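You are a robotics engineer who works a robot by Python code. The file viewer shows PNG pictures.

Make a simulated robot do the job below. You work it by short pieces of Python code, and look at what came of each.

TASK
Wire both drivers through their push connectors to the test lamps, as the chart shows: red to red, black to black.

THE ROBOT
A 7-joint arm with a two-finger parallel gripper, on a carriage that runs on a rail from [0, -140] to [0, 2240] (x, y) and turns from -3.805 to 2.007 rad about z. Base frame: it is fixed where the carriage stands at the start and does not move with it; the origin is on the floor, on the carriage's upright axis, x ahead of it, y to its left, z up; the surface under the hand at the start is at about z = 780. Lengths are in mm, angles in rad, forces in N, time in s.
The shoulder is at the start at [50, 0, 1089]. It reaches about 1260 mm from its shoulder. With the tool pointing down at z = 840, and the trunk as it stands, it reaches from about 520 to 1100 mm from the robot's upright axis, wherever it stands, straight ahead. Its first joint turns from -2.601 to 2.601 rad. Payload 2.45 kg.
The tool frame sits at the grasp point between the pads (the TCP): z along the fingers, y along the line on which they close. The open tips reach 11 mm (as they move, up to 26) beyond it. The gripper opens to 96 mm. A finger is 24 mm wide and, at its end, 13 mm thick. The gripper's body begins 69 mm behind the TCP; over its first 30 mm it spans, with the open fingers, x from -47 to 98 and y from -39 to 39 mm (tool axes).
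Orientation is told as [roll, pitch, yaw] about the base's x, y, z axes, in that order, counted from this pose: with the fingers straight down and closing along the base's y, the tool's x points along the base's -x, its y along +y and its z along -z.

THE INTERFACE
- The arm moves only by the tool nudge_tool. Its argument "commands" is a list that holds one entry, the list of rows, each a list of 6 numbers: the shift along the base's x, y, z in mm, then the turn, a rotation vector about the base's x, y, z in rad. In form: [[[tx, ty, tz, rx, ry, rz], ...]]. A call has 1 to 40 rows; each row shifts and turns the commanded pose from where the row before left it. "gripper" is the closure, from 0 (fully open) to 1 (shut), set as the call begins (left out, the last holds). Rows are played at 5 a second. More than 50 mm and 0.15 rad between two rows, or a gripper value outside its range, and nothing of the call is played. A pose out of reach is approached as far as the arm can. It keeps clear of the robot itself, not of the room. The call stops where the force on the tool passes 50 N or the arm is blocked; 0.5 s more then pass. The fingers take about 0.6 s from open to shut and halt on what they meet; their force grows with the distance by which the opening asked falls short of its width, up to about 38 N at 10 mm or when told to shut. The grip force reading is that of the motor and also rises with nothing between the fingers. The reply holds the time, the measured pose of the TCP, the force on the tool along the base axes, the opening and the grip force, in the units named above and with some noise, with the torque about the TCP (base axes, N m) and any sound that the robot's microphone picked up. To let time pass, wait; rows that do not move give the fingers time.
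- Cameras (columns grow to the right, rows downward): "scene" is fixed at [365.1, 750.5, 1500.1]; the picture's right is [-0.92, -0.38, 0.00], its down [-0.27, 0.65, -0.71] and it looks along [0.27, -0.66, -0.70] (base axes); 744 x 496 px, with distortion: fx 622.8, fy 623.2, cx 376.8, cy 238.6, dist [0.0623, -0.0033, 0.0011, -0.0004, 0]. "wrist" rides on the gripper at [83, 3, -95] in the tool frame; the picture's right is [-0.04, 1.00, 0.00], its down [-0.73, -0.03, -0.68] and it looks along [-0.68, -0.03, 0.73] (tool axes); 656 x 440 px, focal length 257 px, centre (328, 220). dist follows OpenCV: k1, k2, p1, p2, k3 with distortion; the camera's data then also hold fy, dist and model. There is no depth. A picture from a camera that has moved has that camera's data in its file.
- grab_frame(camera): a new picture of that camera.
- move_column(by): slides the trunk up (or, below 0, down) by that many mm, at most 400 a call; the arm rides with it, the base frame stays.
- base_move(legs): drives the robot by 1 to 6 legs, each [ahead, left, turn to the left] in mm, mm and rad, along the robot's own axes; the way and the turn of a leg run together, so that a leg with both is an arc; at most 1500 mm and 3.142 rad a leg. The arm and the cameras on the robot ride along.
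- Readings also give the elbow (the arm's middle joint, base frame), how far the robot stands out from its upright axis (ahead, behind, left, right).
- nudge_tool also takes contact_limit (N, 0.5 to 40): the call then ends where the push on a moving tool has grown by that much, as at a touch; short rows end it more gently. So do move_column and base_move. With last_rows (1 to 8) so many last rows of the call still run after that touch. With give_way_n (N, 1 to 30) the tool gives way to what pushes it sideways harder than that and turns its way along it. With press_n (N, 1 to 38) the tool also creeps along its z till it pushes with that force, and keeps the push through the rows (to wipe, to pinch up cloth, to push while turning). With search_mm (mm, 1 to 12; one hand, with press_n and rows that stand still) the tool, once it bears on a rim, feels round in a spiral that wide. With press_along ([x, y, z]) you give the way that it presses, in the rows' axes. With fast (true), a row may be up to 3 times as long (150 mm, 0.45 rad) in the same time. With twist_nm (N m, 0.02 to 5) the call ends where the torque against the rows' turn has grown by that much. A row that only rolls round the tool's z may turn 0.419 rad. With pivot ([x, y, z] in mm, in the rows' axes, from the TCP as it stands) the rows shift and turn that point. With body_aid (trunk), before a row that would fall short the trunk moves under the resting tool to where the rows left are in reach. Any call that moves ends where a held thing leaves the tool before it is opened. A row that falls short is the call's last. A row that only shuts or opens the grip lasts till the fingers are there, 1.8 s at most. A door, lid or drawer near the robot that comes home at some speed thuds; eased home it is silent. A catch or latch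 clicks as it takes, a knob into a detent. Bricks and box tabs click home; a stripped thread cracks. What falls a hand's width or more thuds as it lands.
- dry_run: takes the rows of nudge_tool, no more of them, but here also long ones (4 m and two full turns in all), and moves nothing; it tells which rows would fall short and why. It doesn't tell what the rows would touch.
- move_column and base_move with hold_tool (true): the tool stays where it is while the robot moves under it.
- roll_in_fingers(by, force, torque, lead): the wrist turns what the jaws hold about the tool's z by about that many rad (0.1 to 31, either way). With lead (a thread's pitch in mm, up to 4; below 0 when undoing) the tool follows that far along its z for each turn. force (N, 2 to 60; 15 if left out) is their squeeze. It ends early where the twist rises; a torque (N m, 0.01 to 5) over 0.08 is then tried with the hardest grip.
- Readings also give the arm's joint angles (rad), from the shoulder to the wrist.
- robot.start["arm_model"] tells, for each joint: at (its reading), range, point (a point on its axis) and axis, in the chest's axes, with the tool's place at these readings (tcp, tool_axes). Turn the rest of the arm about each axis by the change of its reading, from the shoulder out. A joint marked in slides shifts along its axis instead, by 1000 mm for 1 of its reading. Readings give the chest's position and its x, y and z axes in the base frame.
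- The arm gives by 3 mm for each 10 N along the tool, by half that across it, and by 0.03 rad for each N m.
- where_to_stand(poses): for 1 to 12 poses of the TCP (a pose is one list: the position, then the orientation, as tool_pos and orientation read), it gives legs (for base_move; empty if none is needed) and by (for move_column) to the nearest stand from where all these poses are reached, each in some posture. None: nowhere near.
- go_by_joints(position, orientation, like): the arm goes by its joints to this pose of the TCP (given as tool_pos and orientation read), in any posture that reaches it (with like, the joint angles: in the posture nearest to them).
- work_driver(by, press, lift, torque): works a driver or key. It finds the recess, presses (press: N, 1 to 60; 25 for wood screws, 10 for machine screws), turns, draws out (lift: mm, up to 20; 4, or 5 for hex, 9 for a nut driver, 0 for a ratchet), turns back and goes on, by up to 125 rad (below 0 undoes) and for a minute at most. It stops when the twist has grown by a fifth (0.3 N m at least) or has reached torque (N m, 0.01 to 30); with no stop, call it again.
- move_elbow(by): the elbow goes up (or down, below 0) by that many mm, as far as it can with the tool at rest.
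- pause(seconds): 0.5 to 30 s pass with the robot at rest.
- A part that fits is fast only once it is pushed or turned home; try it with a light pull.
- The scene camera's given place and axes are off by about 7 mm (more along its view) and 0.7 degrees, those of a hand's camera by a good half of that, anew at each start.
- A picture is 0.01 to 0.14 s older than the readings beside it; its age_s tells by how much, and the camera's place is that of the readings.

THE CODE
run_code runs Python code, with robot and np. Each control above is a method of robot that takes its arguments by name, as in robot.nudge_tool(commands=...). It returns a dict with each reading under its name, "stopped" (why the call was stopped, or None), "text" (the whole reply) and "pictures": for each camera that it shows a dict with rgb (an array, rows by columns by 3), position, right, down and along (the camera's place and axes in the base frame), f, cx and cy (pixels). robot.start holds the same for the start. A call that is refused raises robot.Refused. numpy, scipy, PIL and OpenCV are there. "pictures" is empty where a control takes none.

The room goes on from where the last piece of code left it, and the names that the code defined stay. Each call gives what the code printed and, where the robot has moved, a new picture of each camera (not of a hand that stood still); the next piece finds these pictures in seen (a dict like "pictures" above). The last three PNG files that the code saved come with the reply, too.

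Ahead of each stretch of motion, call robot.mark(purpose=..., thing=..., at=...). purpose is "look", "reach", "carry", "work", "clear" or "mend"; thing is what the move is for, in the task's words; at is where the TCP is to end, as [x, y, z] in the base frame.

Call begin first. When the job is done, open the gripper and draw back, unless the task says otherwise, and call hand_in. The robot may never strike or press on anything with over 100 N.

Request:
begin()

```text
The code runs in /workdir/runs/start0.
clock: 0.0
tool_pos: [761.8, 14.8, 1075.5]
orientation: [0.0, 0.001, 0.0]
force: [0.1, -0.2, 0.0]
torque: [0.02, 0.01, 0.01]
width: 96.1
grasp_force: 0.2
joint angles: [-0.021, 1.848, 0.145, 0.134, 0.0, -1.848, 0.021]
elbow: [663.3, 12.2, 1262.7]
trunk travel left (down, up): [-594.0, 116.0]
robot x, y, heading: [-0.5, 2.3, -0.004]
stands out: [808.0, 267.0, 2450.0, 350.0]
chest position: [-0.3, 0.2, 1089.7]
chest axes: [[1.0, 0.0, 0.0], [0.0, 1.0, 0.0], [0.0, 0.0, 1.0]]
at 0 s; pictures: scene, wrist
```

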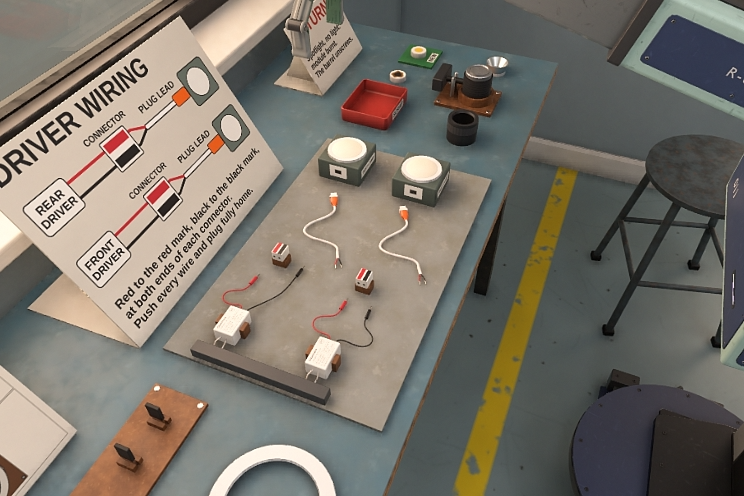

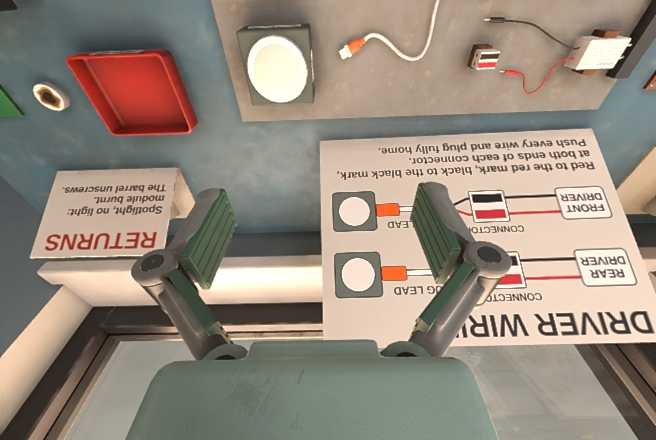

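```python
import numpy as np, cv2
from PIL import Image
s=robot.start
print(s.keys())
print(s['text'])
print(s['arm_model'])
for k,p in s['pictures'].items():
    print(k,{a:(b if a!='rgb' else b.shape) for a,b in p.items()})
def crop(p,x0,y0,x1,y1,sc,name,grid=0):
    im=p['rgb'][y0:y1,x0:x1]
    im=cv2.resize(im,None,fx=sc,fy=sc,interpolation=cv2.INTER_CUBIC)
    im=np.ascontiguousarray(im)
    if grid:
        for x in range((x0//grid+1)*grid,x1,grid):
            X=int((x-x0+0.5)*sc); cv2.line(im,(X,0),(X,8),(0,255,255),1); cv2.putText(im,str(x),(X-12,20),0,0.4,(0,255,255),1)
        for y in range((y0//grid+1)*grid,y1,grid):
            Y=int((y-y0+0.5)*sc); cv2.line(im,(0,Y),(8,Y),(0,255,255),1); cv2.putText(im,str(y),(10,Y+4),0,0.4,(0,255,255),1)
    Image.fromarray(im).save(name)
P=s['pictures']
crop(P['scene'],190,230,440,410,5,'a.png',20)
crop(P['scene'],280,120,480,300,5,'b.png',20)
crop(P['wrist'],320,0,656,130,4,'c.png',20)
```

```text
dict_keys(['stopped', 'text', 'clock', 'tool_pos', 'orientation', 'force', 'torque', 'width', 'grasp_force', 'joint angles', 'elbow', 'trunk travel left (down, up)', 'robot x, y, heading', 'stands out', 'chest position', 'chest axes', 'pictures', 'arm_model'])
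clock: 0.0
tool_pos: [761.8, 14.8, 1075.5]
orientation: [0.0, 0.001, 0.0]
force: [0.1, -0.2, 0.0]
torque: [0.02, 0.01, 0.01]
width: 96.1
grasp_force: 0.2
joint angles: [-0.021, 1.848, 0.145, 0.134, 0.0, -1.848, 0.021]
elbow: [663.3, 12.2, 1262.7]
trunk travel left (down, up): [-594.0, 116.0]
robot x, y, heading: [-0.5, 2.3, -0.004]
stands out: [808.0, 267.0, 2450.0, 350.0]
chest position: [-0.3, 0.2, 1089.7]
chest axes: [[1.0, 0.0, 0.0], [0.0, 1.0, 0.0], [0.0, 0.0, 1.0]]
{'at': [-0.02182, 1.84795, 0.14539, 0.13387, -0.00017, -1.84795, 0.02164], 'range': [[-2.56563, 2.56563], [0.66323, 2.40855], [0.0, 0.29671], [0.0, 0.29671], [-2.86234, 2.86234], [-2.00713, 2.00713], [-3.00197, 3.00197]], 'point': [[50.0, 0.0, -130.0], [50.0, 0.0, 0.0], [516.7, 10.1, 132.8], [664.7, 13.4, 174.9], [664.7, 13.4, 174.9], [760.9, 15.5, 202.3], [760.9, 15.4, 137.3]], 'axis': [[0.0, 0.0, -1.0], [0.0217, -0.9998, 0.0], [0.9616, 0.0209, 0.2736], [0.9616, 0.0209, 0.2736], [0.9616, 0.0209, 0.2736], [0.0217, -0.9998, 0.0001], [0.0, -0.0001, -1.0]], 'slides': [False, False, True, True, False, False, False], 'tcp': [760.9, 15.4, -14.3], 'tool_axes': [[-1.0, -0.0001, 0.0], [-0.0001, 1.0, -0.0001], [0.0, -0.0001, -1.0]]}
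scene {'position': array([ 365.1,  750.5, 1500.1]), 'right': array([-0.9231, -0.3846,  0.    ]), 'down': array([-0.271 ,  0.6503, -0.7097]), 'along': array([ 0.273 , -0.6551, -0.7045]), 'f': 622.8, 'cx': 376.8, 'cy': 238.6, 'fy': 623.2, 'dist': array([ 0.0623, -0.0033,  0.0011, -0.0004,  0.    ]), 'model': 'radial', 'age_s': 0.111, 'rgb': (496, 744, 3)}
wrist {'position': array([ 679.1,   18.5, 1168.6]), 'right': array([ 4.020e-02,  9.992e-01, -4.000e-04]), 'down': array([ 0.7328, -0.0293,  0.6798]), 'along': array([ 0.6792, -0.0276, -0.7333]), 'f': 257.0, 'cx': 328.0, 'cy': 220.0, 'age_s': 0.034, 'rgb': (440, 656, 3)}
at 0 s; pictures: a.png, b.png, c.png
```

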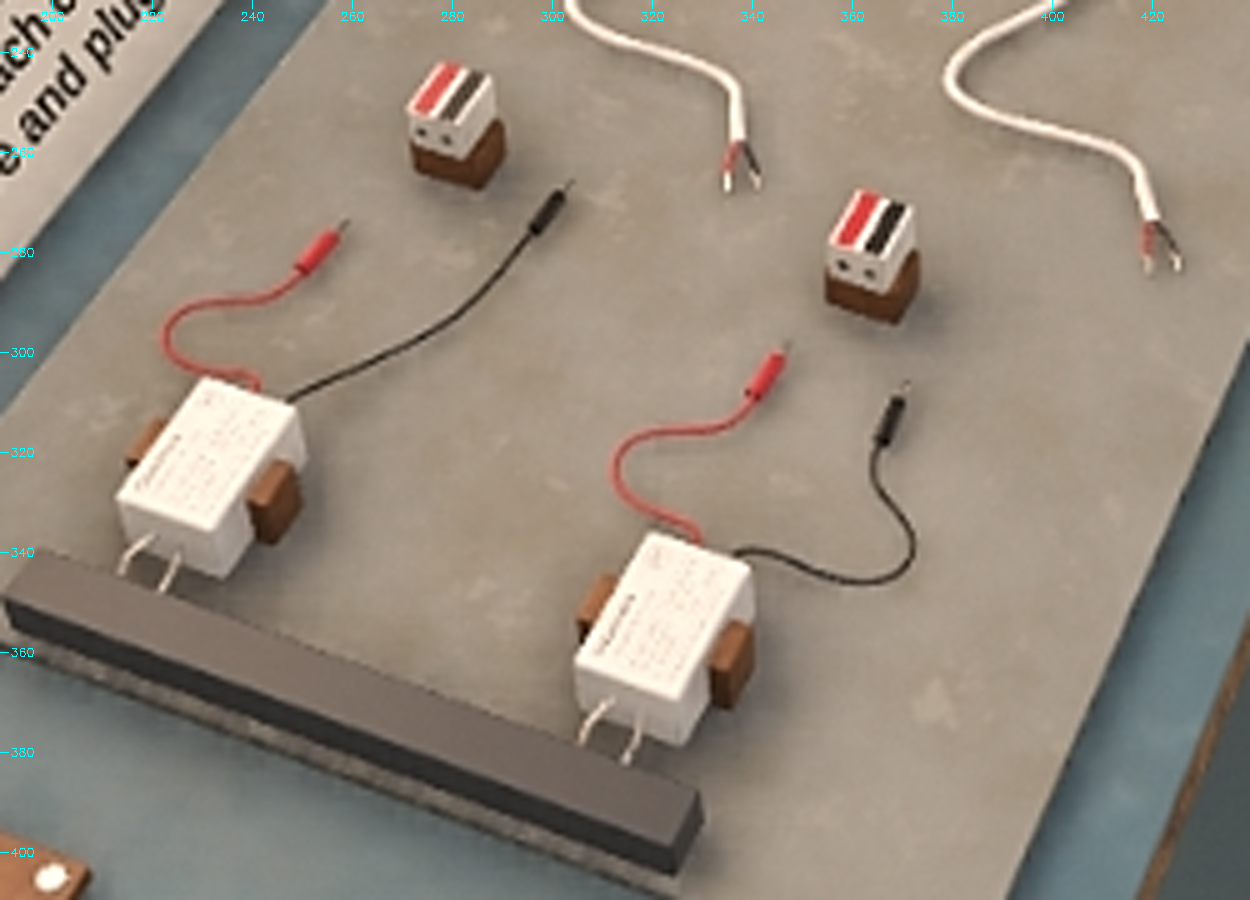

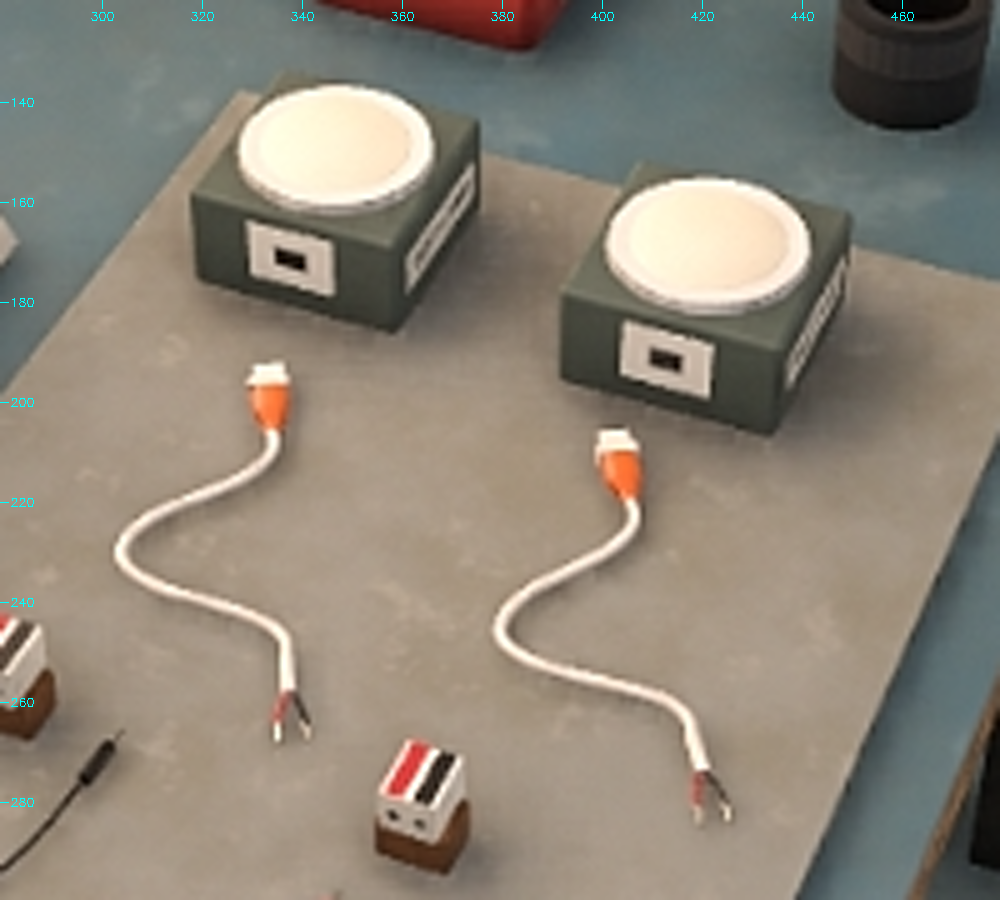

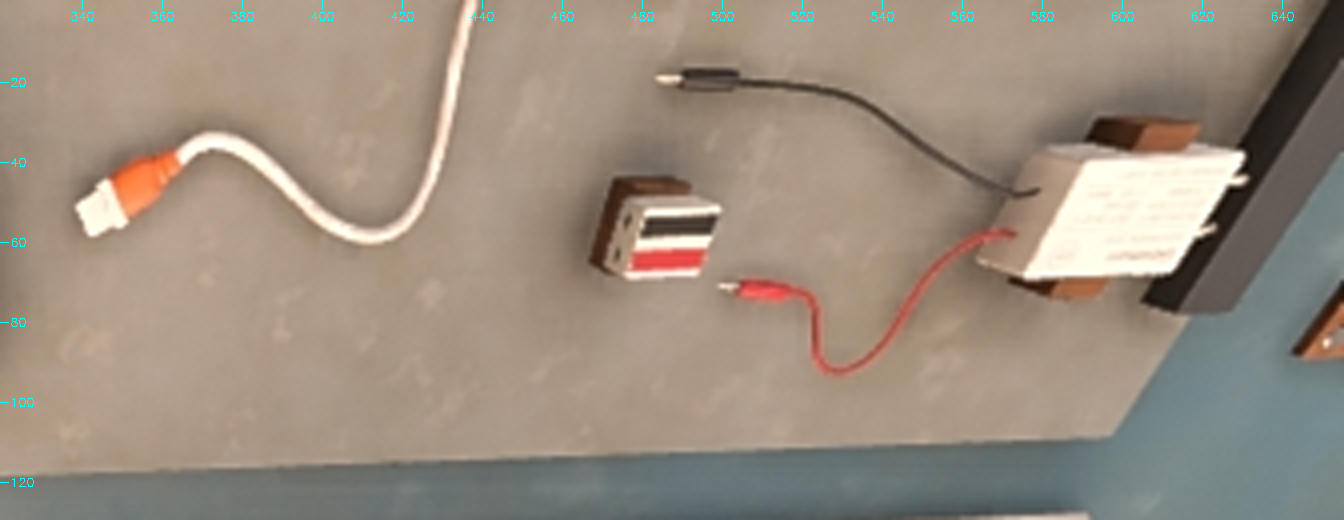

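```python
from scipy.spatial.transform import Rotation as Rot
np.set_printoptions(precision=2,suppress=True,linewidth=150)
def ray(p,u,v):
    if 'dist' in p:
        K=np.array([[p['f'],0,p['cx']],[0,p['fy'],p['cy']],[0,0,1]])
        x,y=cv2.undistortPoints(np.array([[[u,v]]],float),K,np.array(p['dist']))[0,0]
    else: x,y=(u-p['cx'])/p['f'],(v-p['cy'])/p['f']
    d=x*p['right']+y*p['down']+p['along']
    return np.array(p['position'],float),d/np.linalg.norm(d)
def onz(p,u,v,z):
    o,d=ray(p,u,v); return o+d*(z-o[2])/d[2]
def proj(p,X):
    X=np.atleast_2d(X)-p['position']
    c=np.stack([X@p['right'],X@p['down'],X@p['along']],1)
    if 'dist' in p:
        K=np.array([[p['f'],0,p['cx']],[0,p['fy'],p['cy']],[0,0,1]])
        return cv2.projectPoints(c,np.zeros(3),np.zeros(3),K,np.array(p['dist']))[0][:,0].squeeze()
    return np.stack([p['cx']+p['f']*c[:,0]/c[:,2],p['cy']+p['f']*c[:,1]/c[:,2]],1).squeeze()
def tri(obs):
    A=np.zeros((3,3));b=np.zeros(3);rs=[]
    for p,u,v in obs:
        o,d=ray(p,u,v);M=np.eye(3)-np.outer(d,d);A+=M;b+=M@o;rs.append((o,M))
    X=np.linalg.solve(A,b)
    return X,[round(float(np.linalg.norm(M@(X-o))),2) for o,M in rs]
S0=P['scene'];W0=P['wrist']
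for n,a,b in [('blk tip',(304,265.5),(483.5,19)),('red tip',(259,273.5),(499.5,71)),('conn red mark',(276.5,247),(486.5,64.3)),('plug',(333.3,200),(355,45)),('lamp',(346.5,148.5),(277,68)),('driver corner',(249,310.5),(590.5,39)),('board corner',(163,348),(597,108))]:
    print(n,*tri([(S0,*a),(W0,*b)]))
for n,a,z in [('F red tip',(347,298),786),('F red back',(340,309),786),('F blk tip',(371,306),786),('F blk back',(366,318.5),786),('F conn',(363.5,274),815),('R conn',(279.3,248),815),('F fork',(420,273),786),('F fork red',(419,284),786),('F fork blk',(425,283.5),786),('R fork',(337,257.5),786),('F plug',(403.5,214),788),('F lamp',(421,168),820),('board',(382,430),783),('board',(491,179),783),('board',(328,138),783),('board',(163,348),783)]:
    print(n,onz(S0,*a,z))
crop(S0,0,0,300,350,3,'a.png',0)
crop(W0,120,170,540,440,3,'b.png',20)
```

```text
blk tip [717.49 194.35 797.89] [0.19, 0.19]
red tip [772.28 234.72 797.49] [0.65, 0.65]
conn red mark [757.63 199.67 827.21] [1.04, 1.04]
plug [735.97  48.33 806.45] [1.08, 1.08]
lamp [748.37 -39.31 849.48] [2.54, 2.54]
driver corner [739.14 313.71 815.9 ] [0.67, 0.67]
board corner [827.37 397.7  790.13] [0.55, 0.55]
F red tip [634.55 218.86 786.  ]
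F red back [635.34 241.65 786.  ]
F blk tip [595.74 219.14 786.  ]
F blk back [593.41 243.05 786.  ]
F conn [620.19 189.42 815.  ]
R conn [760.91 189.88 815.  ]
F fork [551.44 130.27 786.  ]
F fork red [545.26 151.94 786.  ]
F fork blk [537.21 147.49 786.  ]
R fork [683.54 149.7  786.  ]
F plug [622.08  16.53 788.  ]
F lamp [624.67 -73.27 820.  ]
board [507.3 392.4 783. ]
board [ 511.48 -136.43  783.  ]
board [ 837.66 -136.4   783.  ]
board [832.66 394.11 783.  ]
at 0 s; pictures: a.png, b.png
```

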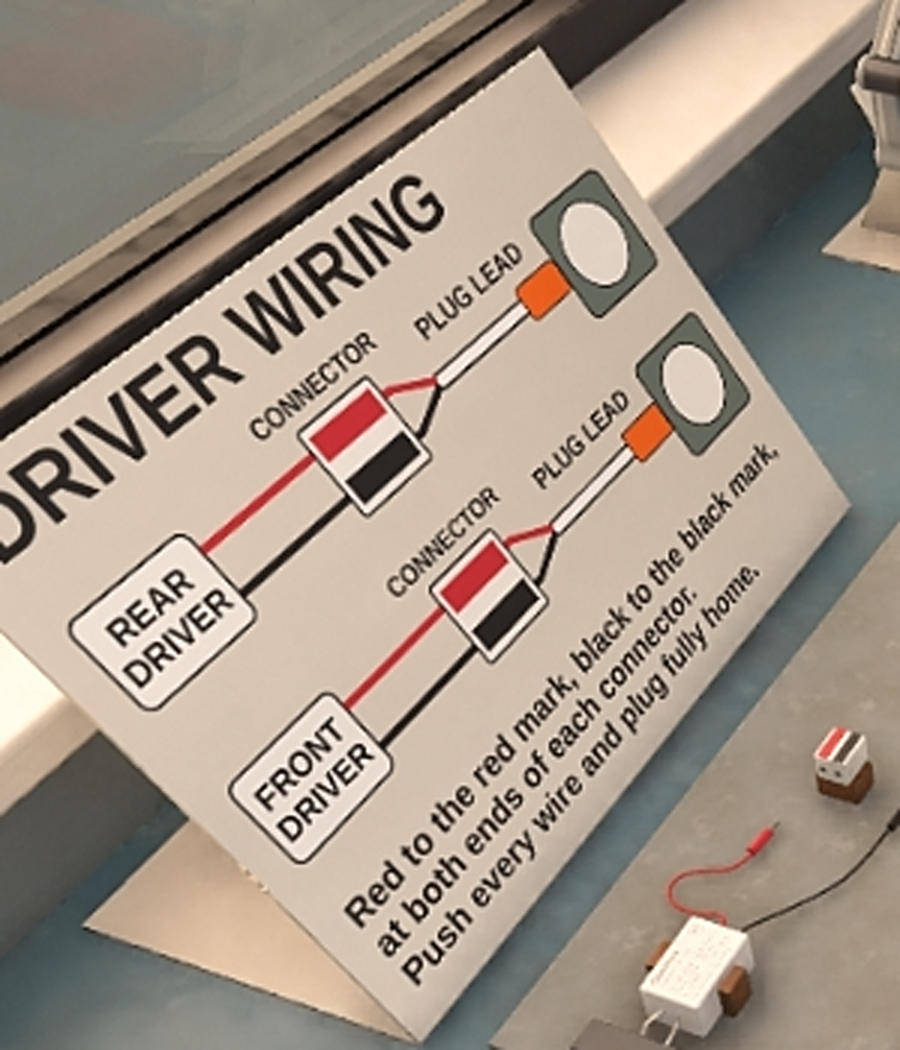

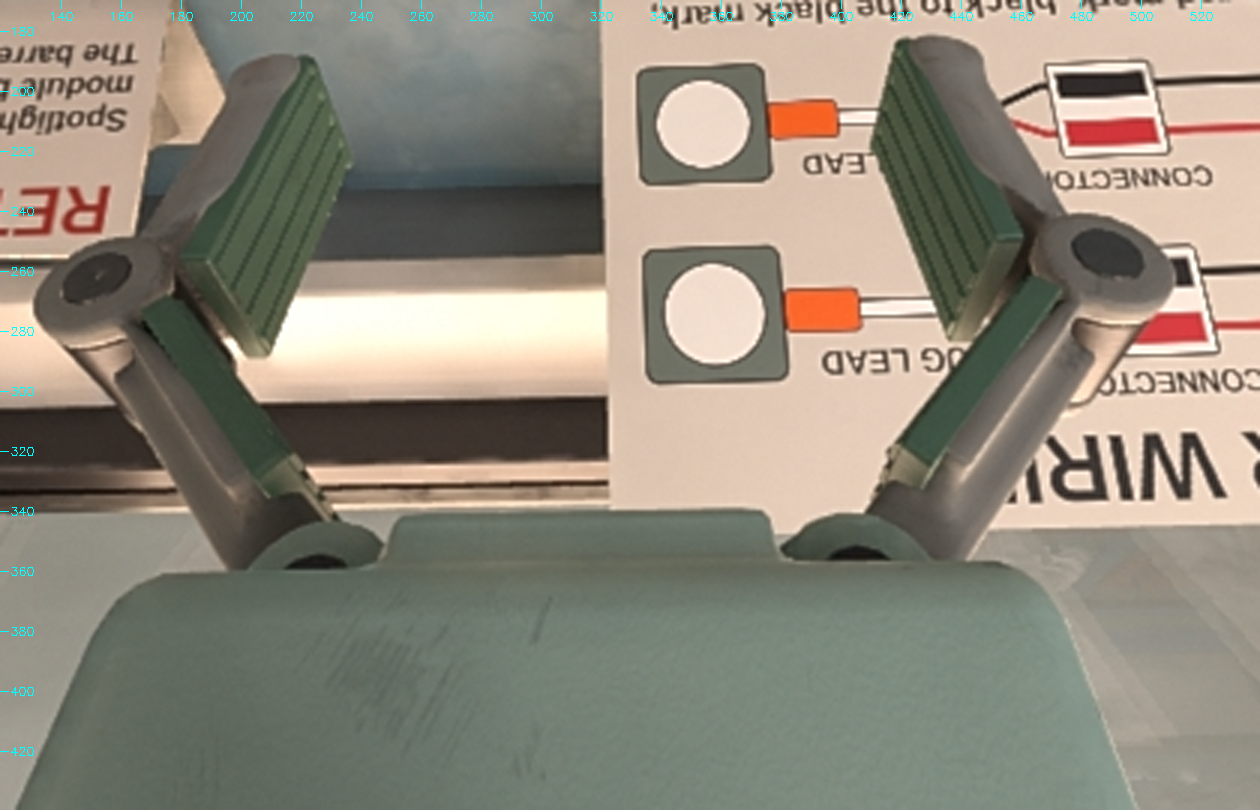

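```python
for i in range(4):
    r=robot.grab_frame(camera='wrist'); p=r['pictures']['wrist']
    if i==0: print(r.keys(), r['text'])
    print(p['position'].tolist(),p['right'].tolist(),p['along'].tolist(), r.get('tool_pos'))
def snap(cam,n=4):
    ps=[robot.grab_frame(camera=cam)['pictures'][cam] for i in range(n)]
    p=dict(ps[0]); p['rgb']=np.mean([q['rgb'].astype(float) for q in ps],0).round().astype(np.uint8)
    for k in ['position','right','down','along']: p[k]=np.mean([q[k] for q in ps],0)
    return p
S0=snap('scene',6); W0=snap('wrist',4)
crop(S0,310,230,440,330,9,'a.png',10)
crop(W0,455,5,535,85,12,'b.png',10)
print(robot.where_to_stand(poses=[[548,135,812,0,0,-1.1],[620,150,835,0,0,-1.57],[680,150,812,0,0,-1.1],[775,250,812,0,0,1.57],[620,10,812,0,0,1.2],[745,215,830,0.75,0,1.57],[600,215,830,-0.75,0,1.57],[600,215,830,0.75,0,1.57]])['text'])
```

```text
dict_keys(['stopped', 'text', 'taken', 'pictures']) taken
[679.1, 18.5, 1168.6] [0.0402, 0.9992, -0.0004] [0.6792, -0.0276, -0.7333] None
[679.1, 18.5, 1168.6] [0.0402, 0.9992, -0.0004] [0.6792, -0.0276, -0.7333] None
[679.1, 18.5, 1168.6] [0.0402, 0.9992, -0.0004] [0.6792, -0.0276, -0.7333] None
[679.1, 18.5, 1168.6] [0.0402, 0.9992, -0.0004] [0.6792, -0.0276, -0.7333] None
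legs: None
by: None
at 0 s; pictures: scene, wrist, a.png, b.png
```

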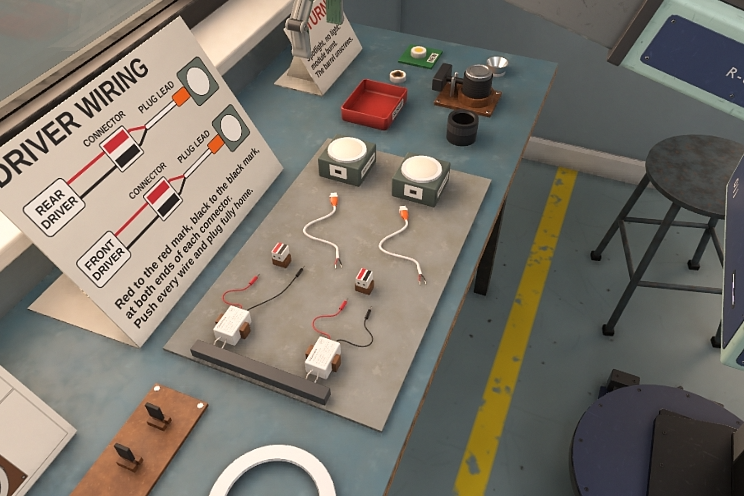

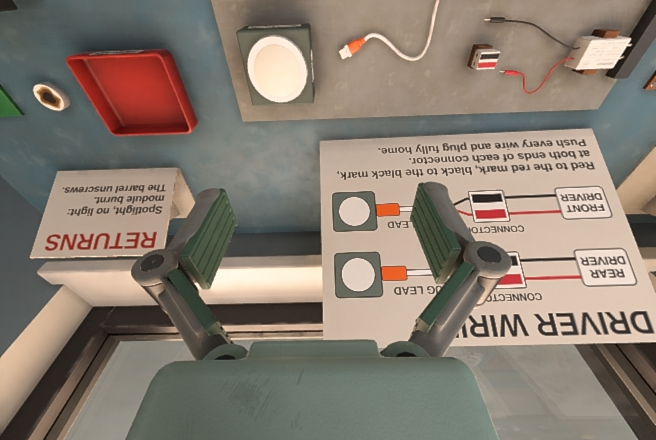

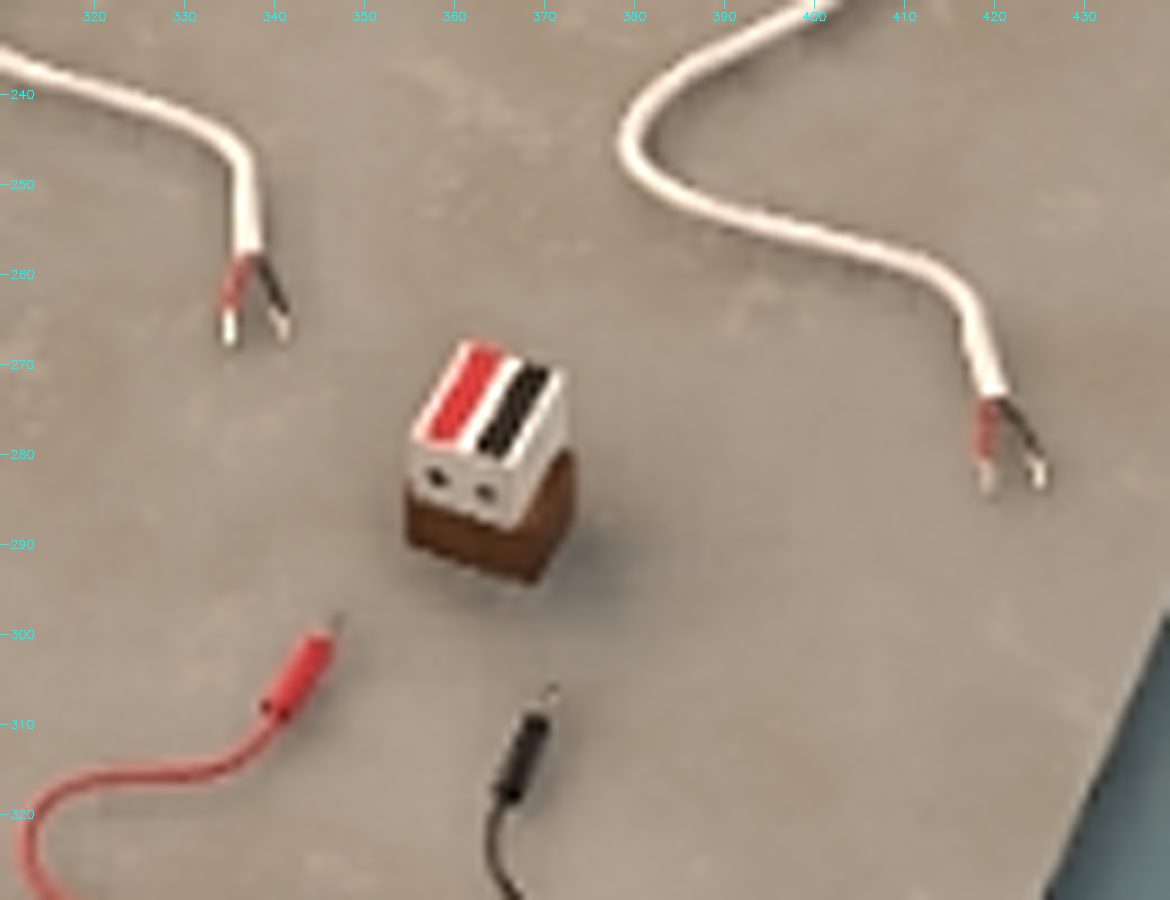

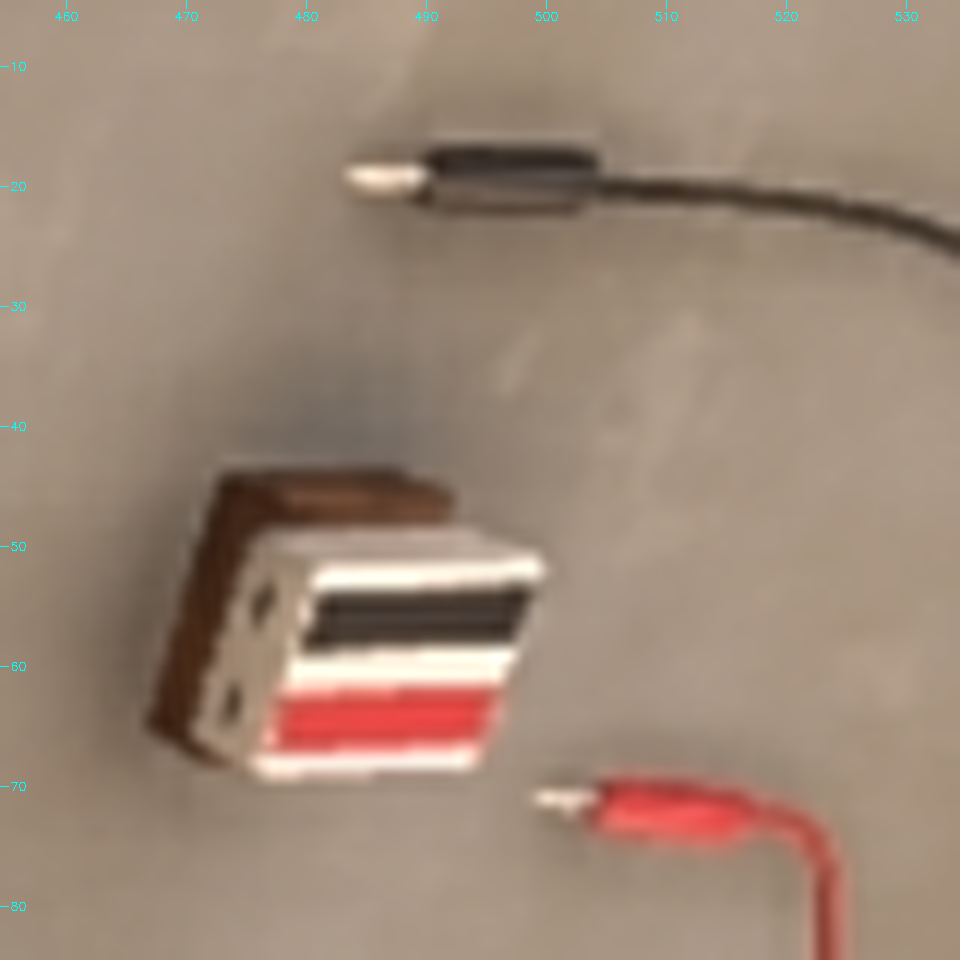

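```python
for q in [[548,135,812,0,0,-1.1],[548,135,880,0,0,-1.1],[620,150,835,0,0,-1.57],[680,150,812,0,0,-1.1],[775,250,812,0,0,1.57],[620,10,812,0,0,1.2],[725,215,830,0.7,0,1.57],[725,215,830,-0.7,0,1.57],[600,215,830,-0.7,0,1.57],[640,215,830,0.7,0,1.57]]:
    print(q,robot.where_to_stand(poses=[q])['text'].replace('\n',' '))
print(robot.dry_run(commands=[[[-90,150,-130,0,0,-1.1],[0,0,-130,0,0,0],[-125,-30,0,0,0,0]]])['text'])
```

```text
[548, 135, 812, 0, 0, -1.1] legs: [] by: 0.0
[548, 135, 880, 0, 0, -1.1] legs: [] by: 0.0
[620, 150, 835, 0, 0, -1.57] legs: [] by: 0.0
[680, 150, 812, 0, 0, -1.1] legs: [] by: 0.0
[775, 250, 812, 0, 0, 1.57] legs: [] by: 0.0
[620, 10, 812, 0, 0, 1.2] legs: [] by: 0.0
[725, 215, 830, 0.7, 0, 1.57] legs: [] by: 100.0
[725, 215, 830, -0.7, 0, 1.57] legs: [] by: 0.0
[600, 215, 830, -0.7, 0, 1.57] legs: [] by: 0.0
[640, 215, 830, 0.7, 0, 1.57] legs: [] by: 100.0
every row is in reach
at 0 s; pictures: scene, wrist
```

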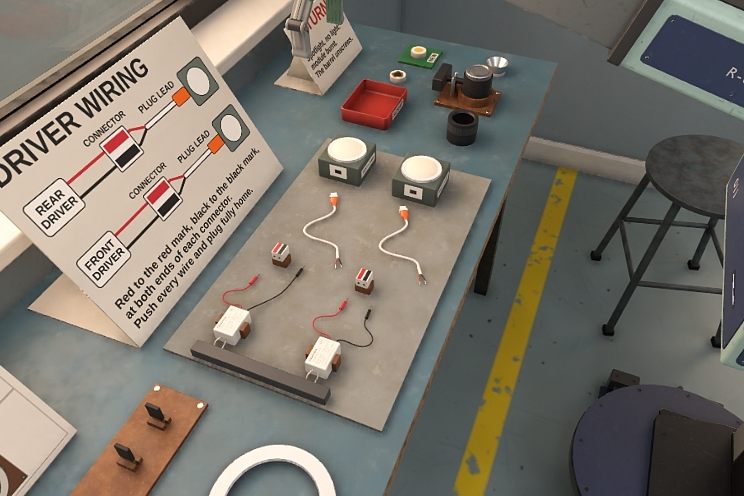

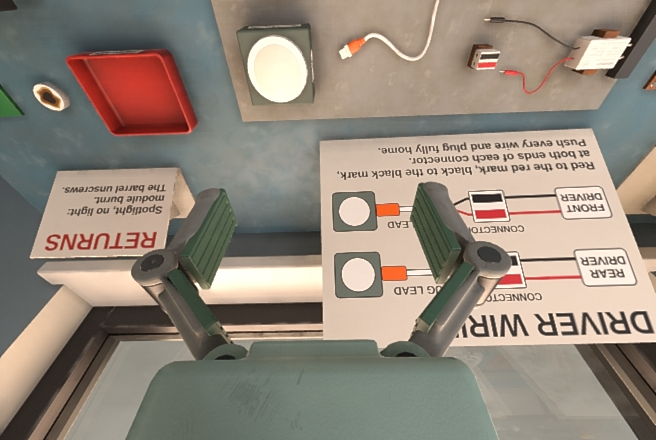

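```python
R0=np.diag([-1.,1,-1])
def RM(o): return Rot.from_euler('xyz',o).as_matrix()
cmd={'p':np.array(s['tool_pos'],float),'R':RM([0,0,0])}
LOG=[]; V={}
V['w0']=dict(W0,tp=np.array(s['tool_pos']),to=np.array(s['orientation']),cp=cmd['p'].copy(),cR=cmd['R'].copy(),width=s['width'])
def show(r):
    print('t',r['clock'],'pos',r['tool_pos'],'ori',r['orientation'],'F',r['force'],'T',r['torque'],'w',r['width'],'g',r['grasp_force'],'stop',r['stopped'],'| cmd',cmd['p'])
    known=('clock','tool_pos','orientation','force:','torque','width','grasp_force','joint angles','elbow','trunk travel','robot x','stands out','chest')
    for l in r['text'].split('\n'):
        if not l.startswith(known): print('   >',l)
def plan(wps,v=35,w=0.13,n=None,blend=True):
    # wps: list of (pos, R); smooth path through/near them
    from scipy.spatial.transform import Slerp
    ps=[cmd['p']]+[np.array(a,float) for a,b in wps]; Rs=[cmd['R']]
    for a,b in wps: Rs.append(Rs[-1] if b is None else b)
    L=[max(np.linalg.norm(ps[i+1]-ps[i])/v,Rot.from_matrix(Rs[i+1]@Rs[i].T).magnitude()/w,1e-6) for i in range(len(wps))]
    T=np.r_[0,np.cumsum(L)]
    if n is None: n=int(np.ceil(T[-1]))+1 if T[-1]>0.6 else 1
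    wt=np.ones(n)
    if n>=3: wt[0]=wt[-1]=0.5
    t=np.clip(np.cumsum(wt)/wt.sum()*T[-1],0,T[-1])
    pp=np.stack([np.interp(t,T,np.array(ps)[:,k]) for k in range(3)],1)
    RR=Slerp(T,Rot.from_matrix(Rs))(t).as_matrix()
    rows=[];p,R=cmd['p'],cmd['R']
    for a,b in zip(pp,RR):
        rows.append([*(a-p),*Rot.from_matrix(b@R.T).as_rotvec()]);p,R=a,b
    return [[float(x) for x in r] for r in rows],p,R
def keep(name,r,n=3):
    p=snap('wrist',n)
    V[name]=dict(p,tp=np.array(r['tool_pos']),to=np.array(r['orientation']),cp=cmd['p'].copy(),cR=cmd['R'].copy(),width=r['width'])
    return V[name]
def go(wps,grip=None,name=None,v=35,w=0.13,n=None,tail=0,head=0,**kw):
    rows,p,R=plan(wps,v,w,n)
    rows=[[0.]*6]*head+rows+[[0.]*6]*tail
    if grip is not None: kw['gripper']=grip
    r=robot.nudge_tool(commands=[rows],**kw)
    cmd['p'],cmd['R']=p,R
    if r['stopped']: cmd['p']=np.array(r['tool_pos'],float)
    LOG.append(r); show(r)
    if name: keep(name,r)
    return r
robot.mark(purpose='reach',thing='rear plug lead, wire end',at=[685,145,815])
r=go([([705,135,945],RM([0,0,-0.8]))],grip=0.7,name='w1')
crop(V['w1'],0,0,656,440,2,'a.png',40)
```

```text
t 2.1 pos [701.3, 137.1, 944.4] ori [-0.002, -0.002, -0.801] F [0.9, 0.6, 0.2] T [-0.01, -0.01, 0.01] w 28.9 g 0.1 stop None | cmd [705. 135. 945.]
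   > joints allow a turn about the tool's z of: [1.92, -4.014]
at 2 s; pictures: scene, wrist, a.png
```

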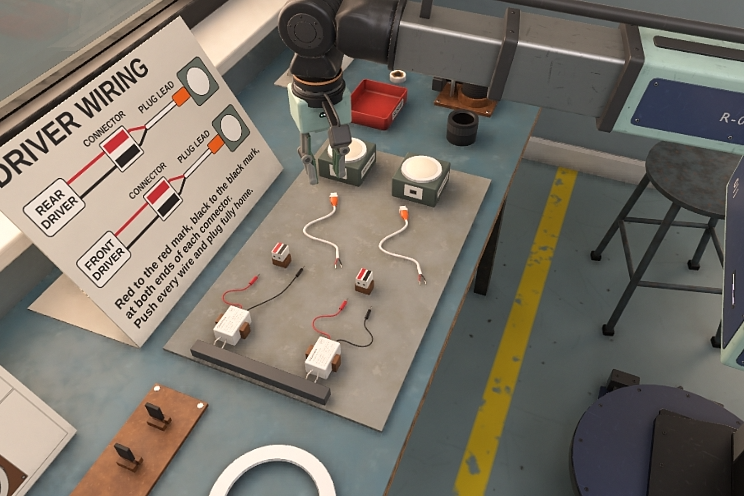

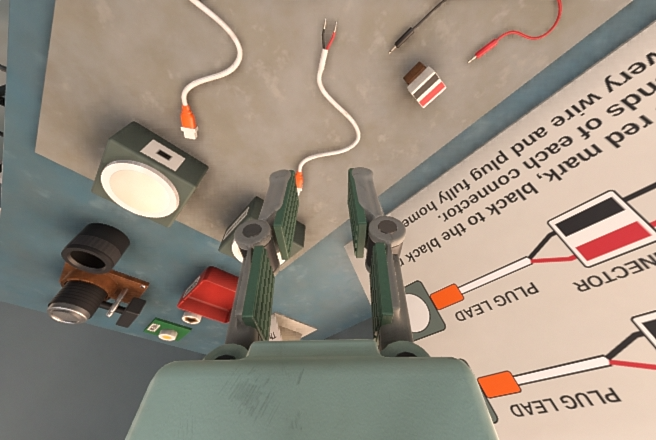

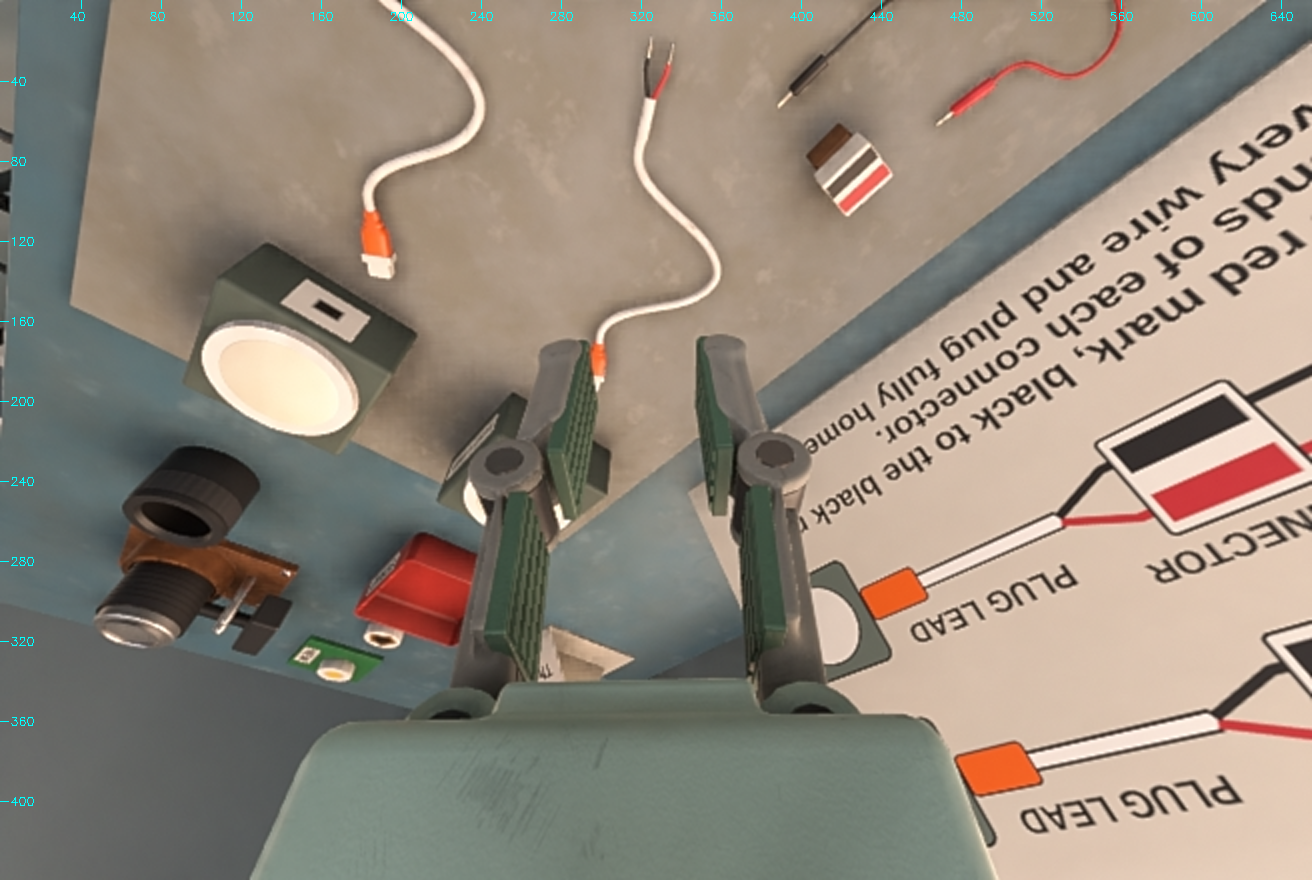

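```python
print(r['text'])
print(r['pictures']['wrist']['position'],V['w1']['position'],seen['wrist']['position'])
for k in ['w0','w1']:
    v=V[k]; Rt=RM(v['to'])@R0
    print(Rt.T@(v['position']-v['tp']), (Rt.T@v['right']).tolist(),(Rt.T@v['along']).tolist())
am=s['arm_model']
def fk(r):
    q=r['joint angles']; p=np.array(am['tcp']); A=np.array(am['tool_axes']).T
    for i in range(6,-1,-1):
        d=q[i]-am['at'][i]; ax=np.array(am['axis'][i]); ax/=np.linalg.norm(ax); c=np.array(am['point'][i])
        if am['slides'][i]: p=p+ax*d*1000
        else:
            Q=Rot.from_rotvec(ax*d).as_matrix(); p=c+Q@(p-c); A=Q@A
    return p+np.array(r['chest position'])
print(fk(s),fk(r))
crop(V['w1'],300,5,500,125,6,'a.png',10)
crop(V['w1'],80,90,240,230,6,'b.png',10)
```

```text
clock: 2.1
tool_pos: [701.3, 137.1, 944.4]
orientation: [-0.002, -0.002, -0.801]
force: [0.9, 0.6, 0.2]
torque: [-0.01, -0.01, 0.01]
width: 28.9
grasp_force: 0.1
joint angles: [-0.209, 1.681, 0.11, 0.099, -0.002, -1.681, 1.012]
elbow: [605.0, 116.9, 1151.8]
joints allow a turn about the tool's z of: [1.92, -4.014]
trunk travel left (down, up): [-594.0, 116.0]
robot x, y, heading: [-0.5, 2.3, -0.004]
stands out: [747.0, 267.0, 2450.0, 350.0]
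chest position: [-0.4, 0.2, 1089.7]
chest axes: [[1.0, 0.0, 0.0001], [0.0, 1.0, 0.0], [-0.0001, 0.0, 1.0]]
Traceback (most recent call last):
  File "code6", line 3, in <module>
    print(r['pictures']['wrist']['position'],V['w1']['position'],seen['wrist']['position'])
          ~~~~~~~~~~~~~^^^^^^^^^
KeyError: 'wrist'
at 2 s; pictures: none, as the robot has not moved
```

```python
print(V['w1']['position'])
for k in ['w0','w1']:
    v=V[k]; Rt=RM(v['to'])@R0
    print(Rt.T@(v['position']-v['tp']), (Rt.T@v['right']).round(4).tolist(),(Rt.T@v['along']).round(4).tolist())
am=s['arm_model']
def fk(r):
    q=r['joint angles']; p=np.array(am['tcp']); A=np.array(am['tool_axes']).T
    for i in range(6,-1,-1):
        d=q[i]-am['at'][i]; ax=np.array(am['axis'][i]); ax/=np.linalg.norm(ax); c=np.array(am['point'][i])
        if am['slides'][i]: p=p+ax*d*1000
        else:
            Q=Rot.from_rotvec(ax*d).as_matrix(); p=c+Q@(p-c); A=Q@A
    return p+np.array(r['chest position'])
print(fk(s),fk(r))
crop(V['w1'],300,5,500,125,6,'a.png',10)
crop(V['w1'],80,90,240,230,6,'b.png',10)
```

```text
[ 647.1  199.  1039.7]
[ 82.79   3.7  -93.02] [-0.0402, 0.9992, 0.0004] [-0.6799, -0.0276, 0.7326]
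[ 81.98   3.97 -95.47] [-0.0423, 0.9991, -0.0009] [-0.6781, -0.0282, 0.7344]
[ 760.35   15.05 1075.36] [700.21 137.67 946.7 ]
at 2 s; pictures: a.png, b.png
```

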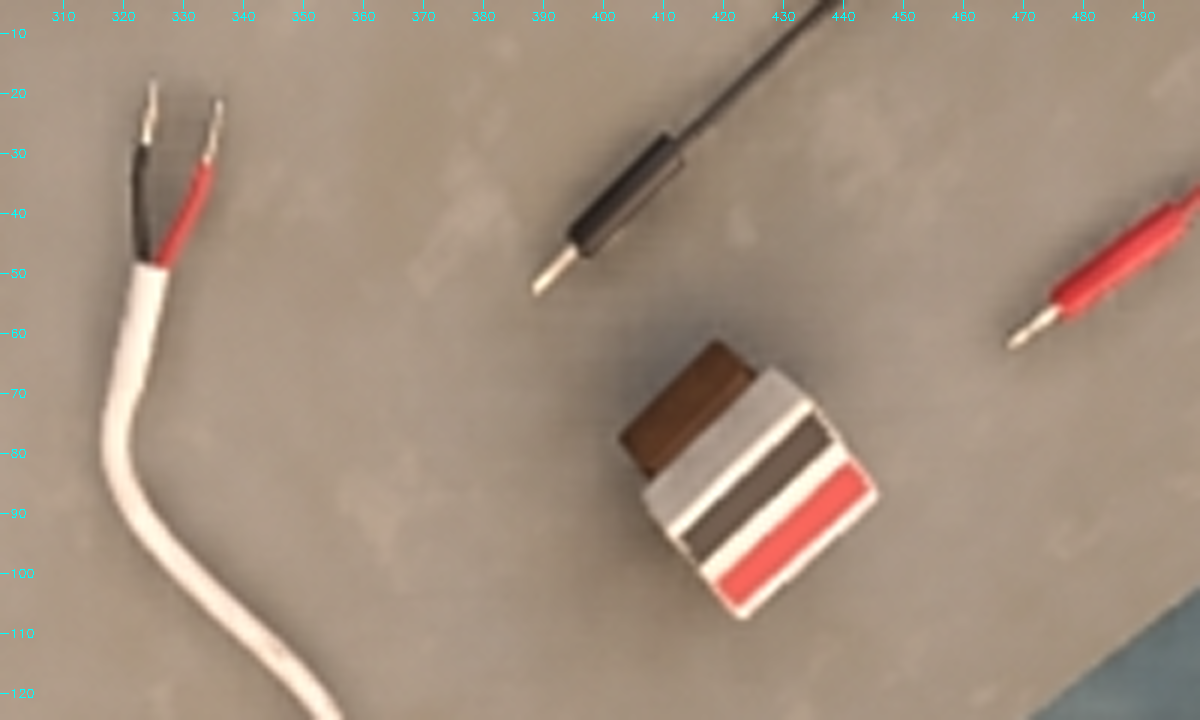

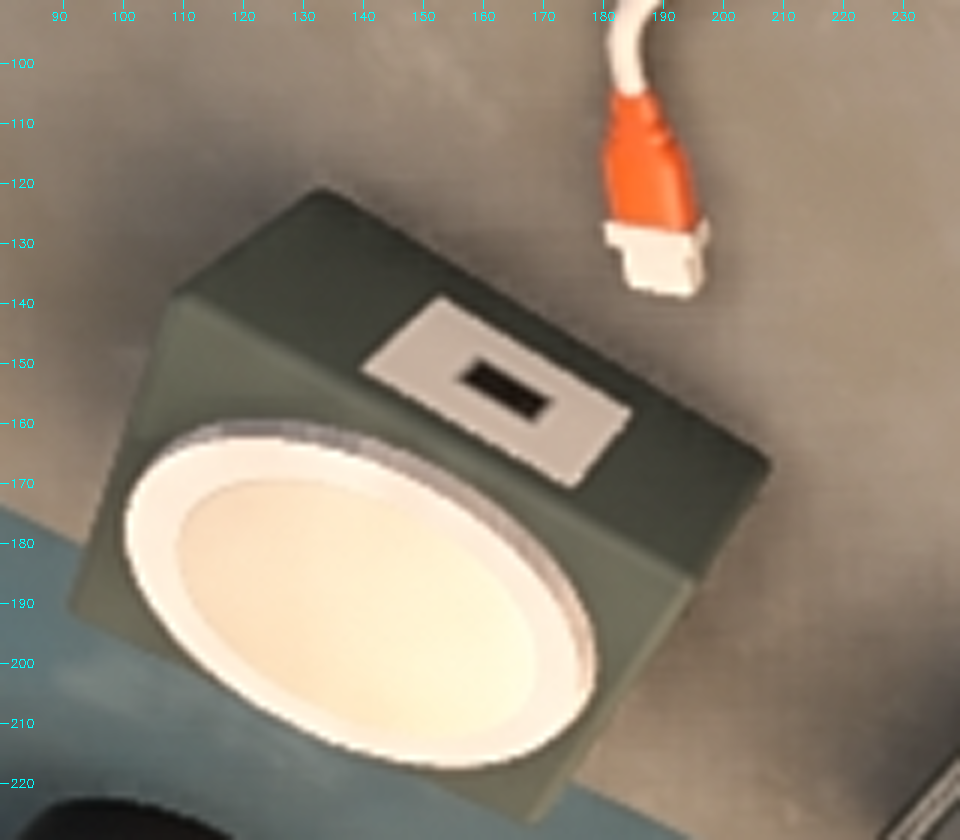

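```python
for i in range(2):
    r=robot.pause(seconds=0.5); show(r); print(fk(r),r['joint angles'],robot.grab_frame(camera='wrist')['pictures']['wrist']['position'])
w0,w1=V['w0'],V['w1']
for n,a,b in [('blk tip',(483.5,19.1),(388.6,53.2)),('blk slv',(489.7,19.2),(395.5,45.7)),('red tip',(499,70.9),(467.8,62)),('red slv',(504,71.1),(475.7,55.7)),('c1',(480.4,51.6),(410.3,94.5)),('c2',(500,50.8),(434.3,70.6)),('c3',(494,68.6),(445.7,86.8)),('c4',(475.4,69.2),(423,107.4))]:
    print(n,*tri([(w0,*a),(w1,*b)]))
```

```text
t 2.7 pos [701.4, 137.3, 944.5] ori [-0.002, -0.002, -0.801] F [0.2, -0.2, -0.4] T [-0.01, -0.01, 0.0] w 28.9 g 0.0 stop None | cmd [705. 135. 945.]
   > mean force: [-0.12, 0.2, 0.1]
[700.45 137.02 946.6 ] [-0.208, 1.681, 0.11, 0.099, -0.002, -1.681, 1.011] [ 647.1  199.  1039.9]
t 3.2 pos [701.4, 137.3, 944.5] ori [-0.002, 0.0, -0.801] F [-0.1, 0.5, -0.3] T [0.01, -0.02, -0.01] w 28.9 g 0.0 stop None | cmd [705. 135. 945.]
   > mean force: [-0.3, -0.22, -0.13]
[700.45 137.02 946.7 ] [-0.208, 1.681, 0.11, 0.099, -0.002, -1.681, 1.011] [ 647.1  198.9 1039.9]
blk tip [717.   200.34 783.32] [2.03, 2.03]
blk slv [717.26 207.66 783.26] [2.17, 2.17]
red tip [774.28 242.46 780.53] [1.62, 1.62]
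red slv [774.91 249.38 780.36] [1.53, 1.53]
c1 [744.77 193.54 813.52] [1.58, 1.58]
c2 [745.03 216.78 812.06] [1.75, 1.75]
c3 [763.01 216.75 811.79] [2.37, 2.37]
c4 [763.05 194.72 811.36] [2.11, 2.11]
at 3 s; pictures: scene, wrist
```

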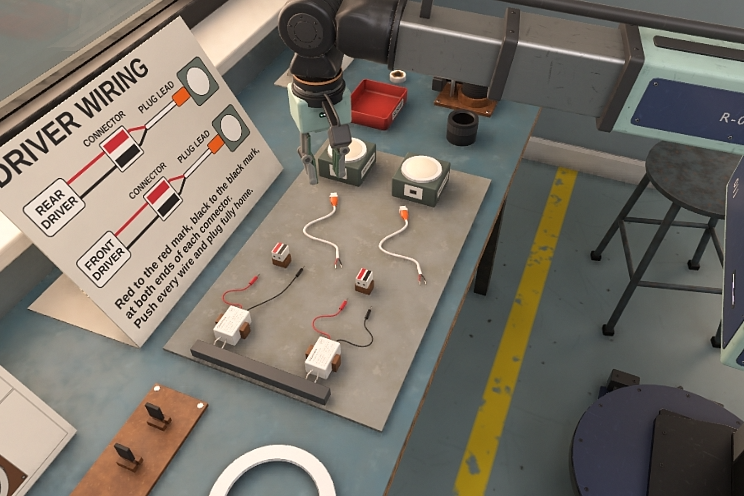

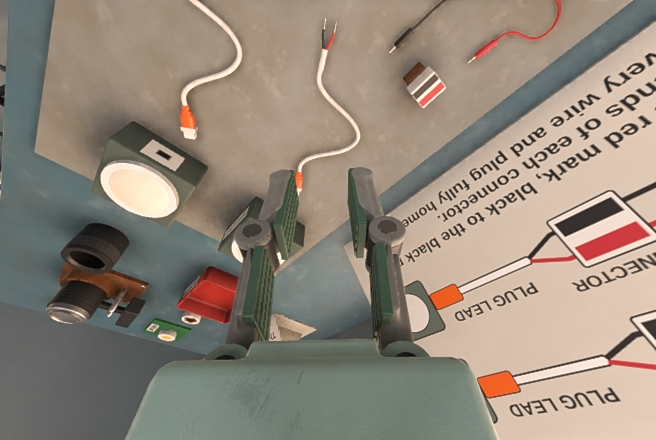

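```python
w1=keep('w1',r,4)
pts={n:onz(w1,*a,784) for n,a in dict(bt=(325,18),bb=(323.3,28.5),rt=(336,21),rb=(334,31.5),sh=(324.5,48.8),sh2=(320,68)).items()}
print(pts)
mid=(pts['bt']+pts['rt'])/2; d=mid-pts['sh2']; print(np.degrees(np.arctan2(d[1],d[0])),np.linalg.norm(pts['bt']-pts['rt']),np.linalg.norm(mid-pts['sh']))
yaw=np.arctan2(d[1],d[0])-np.pi
g=pts['sh']-d/np.linalg.norm(d)*8
print(g,yaw)
robot.mark(purpose='reach',thing='rear plug lead, wire end',at=[g[0],g[1],808])
r=go([([g[0]+3,g[1]-1,860],RM([0,0,yaw]))],grip=0.78,name='w2')
crop(V['w2'],0,0,656,440,2,'a.png',40)
```

```text
{'bt': array([659.13, 181.77, 784.  ]), 'bb': array([662.5 , 175.86, 784.  ]), 'rt': array([666.85, 186.16, 784.  ]), 'rb': array([670.23, 180.15, 784.  ]), 'sh': array([672.27, 166.17, 784.  ]), 'sh2': array([678.68, 152.87, 784.  ])}
116.78363062973152 8.879732767768564 20.071465269554906
[675.88 159.03 784.  ] -1.1033337866680792
t 4.5 pos [679.2, 156.7, 859.0] ori [-0.004, -0.002, -1.106] F [0.4, 0.0, 0.2] T [0.0, -0.01, 0.01] w 20.9 g 0.1 stop None | cmd [678.88 158.03 860.  ]
   > joints allow a turn about the tool's z of: [1.571, -4.363]
at 4 s; pictures: scene, wrist, a.png
```

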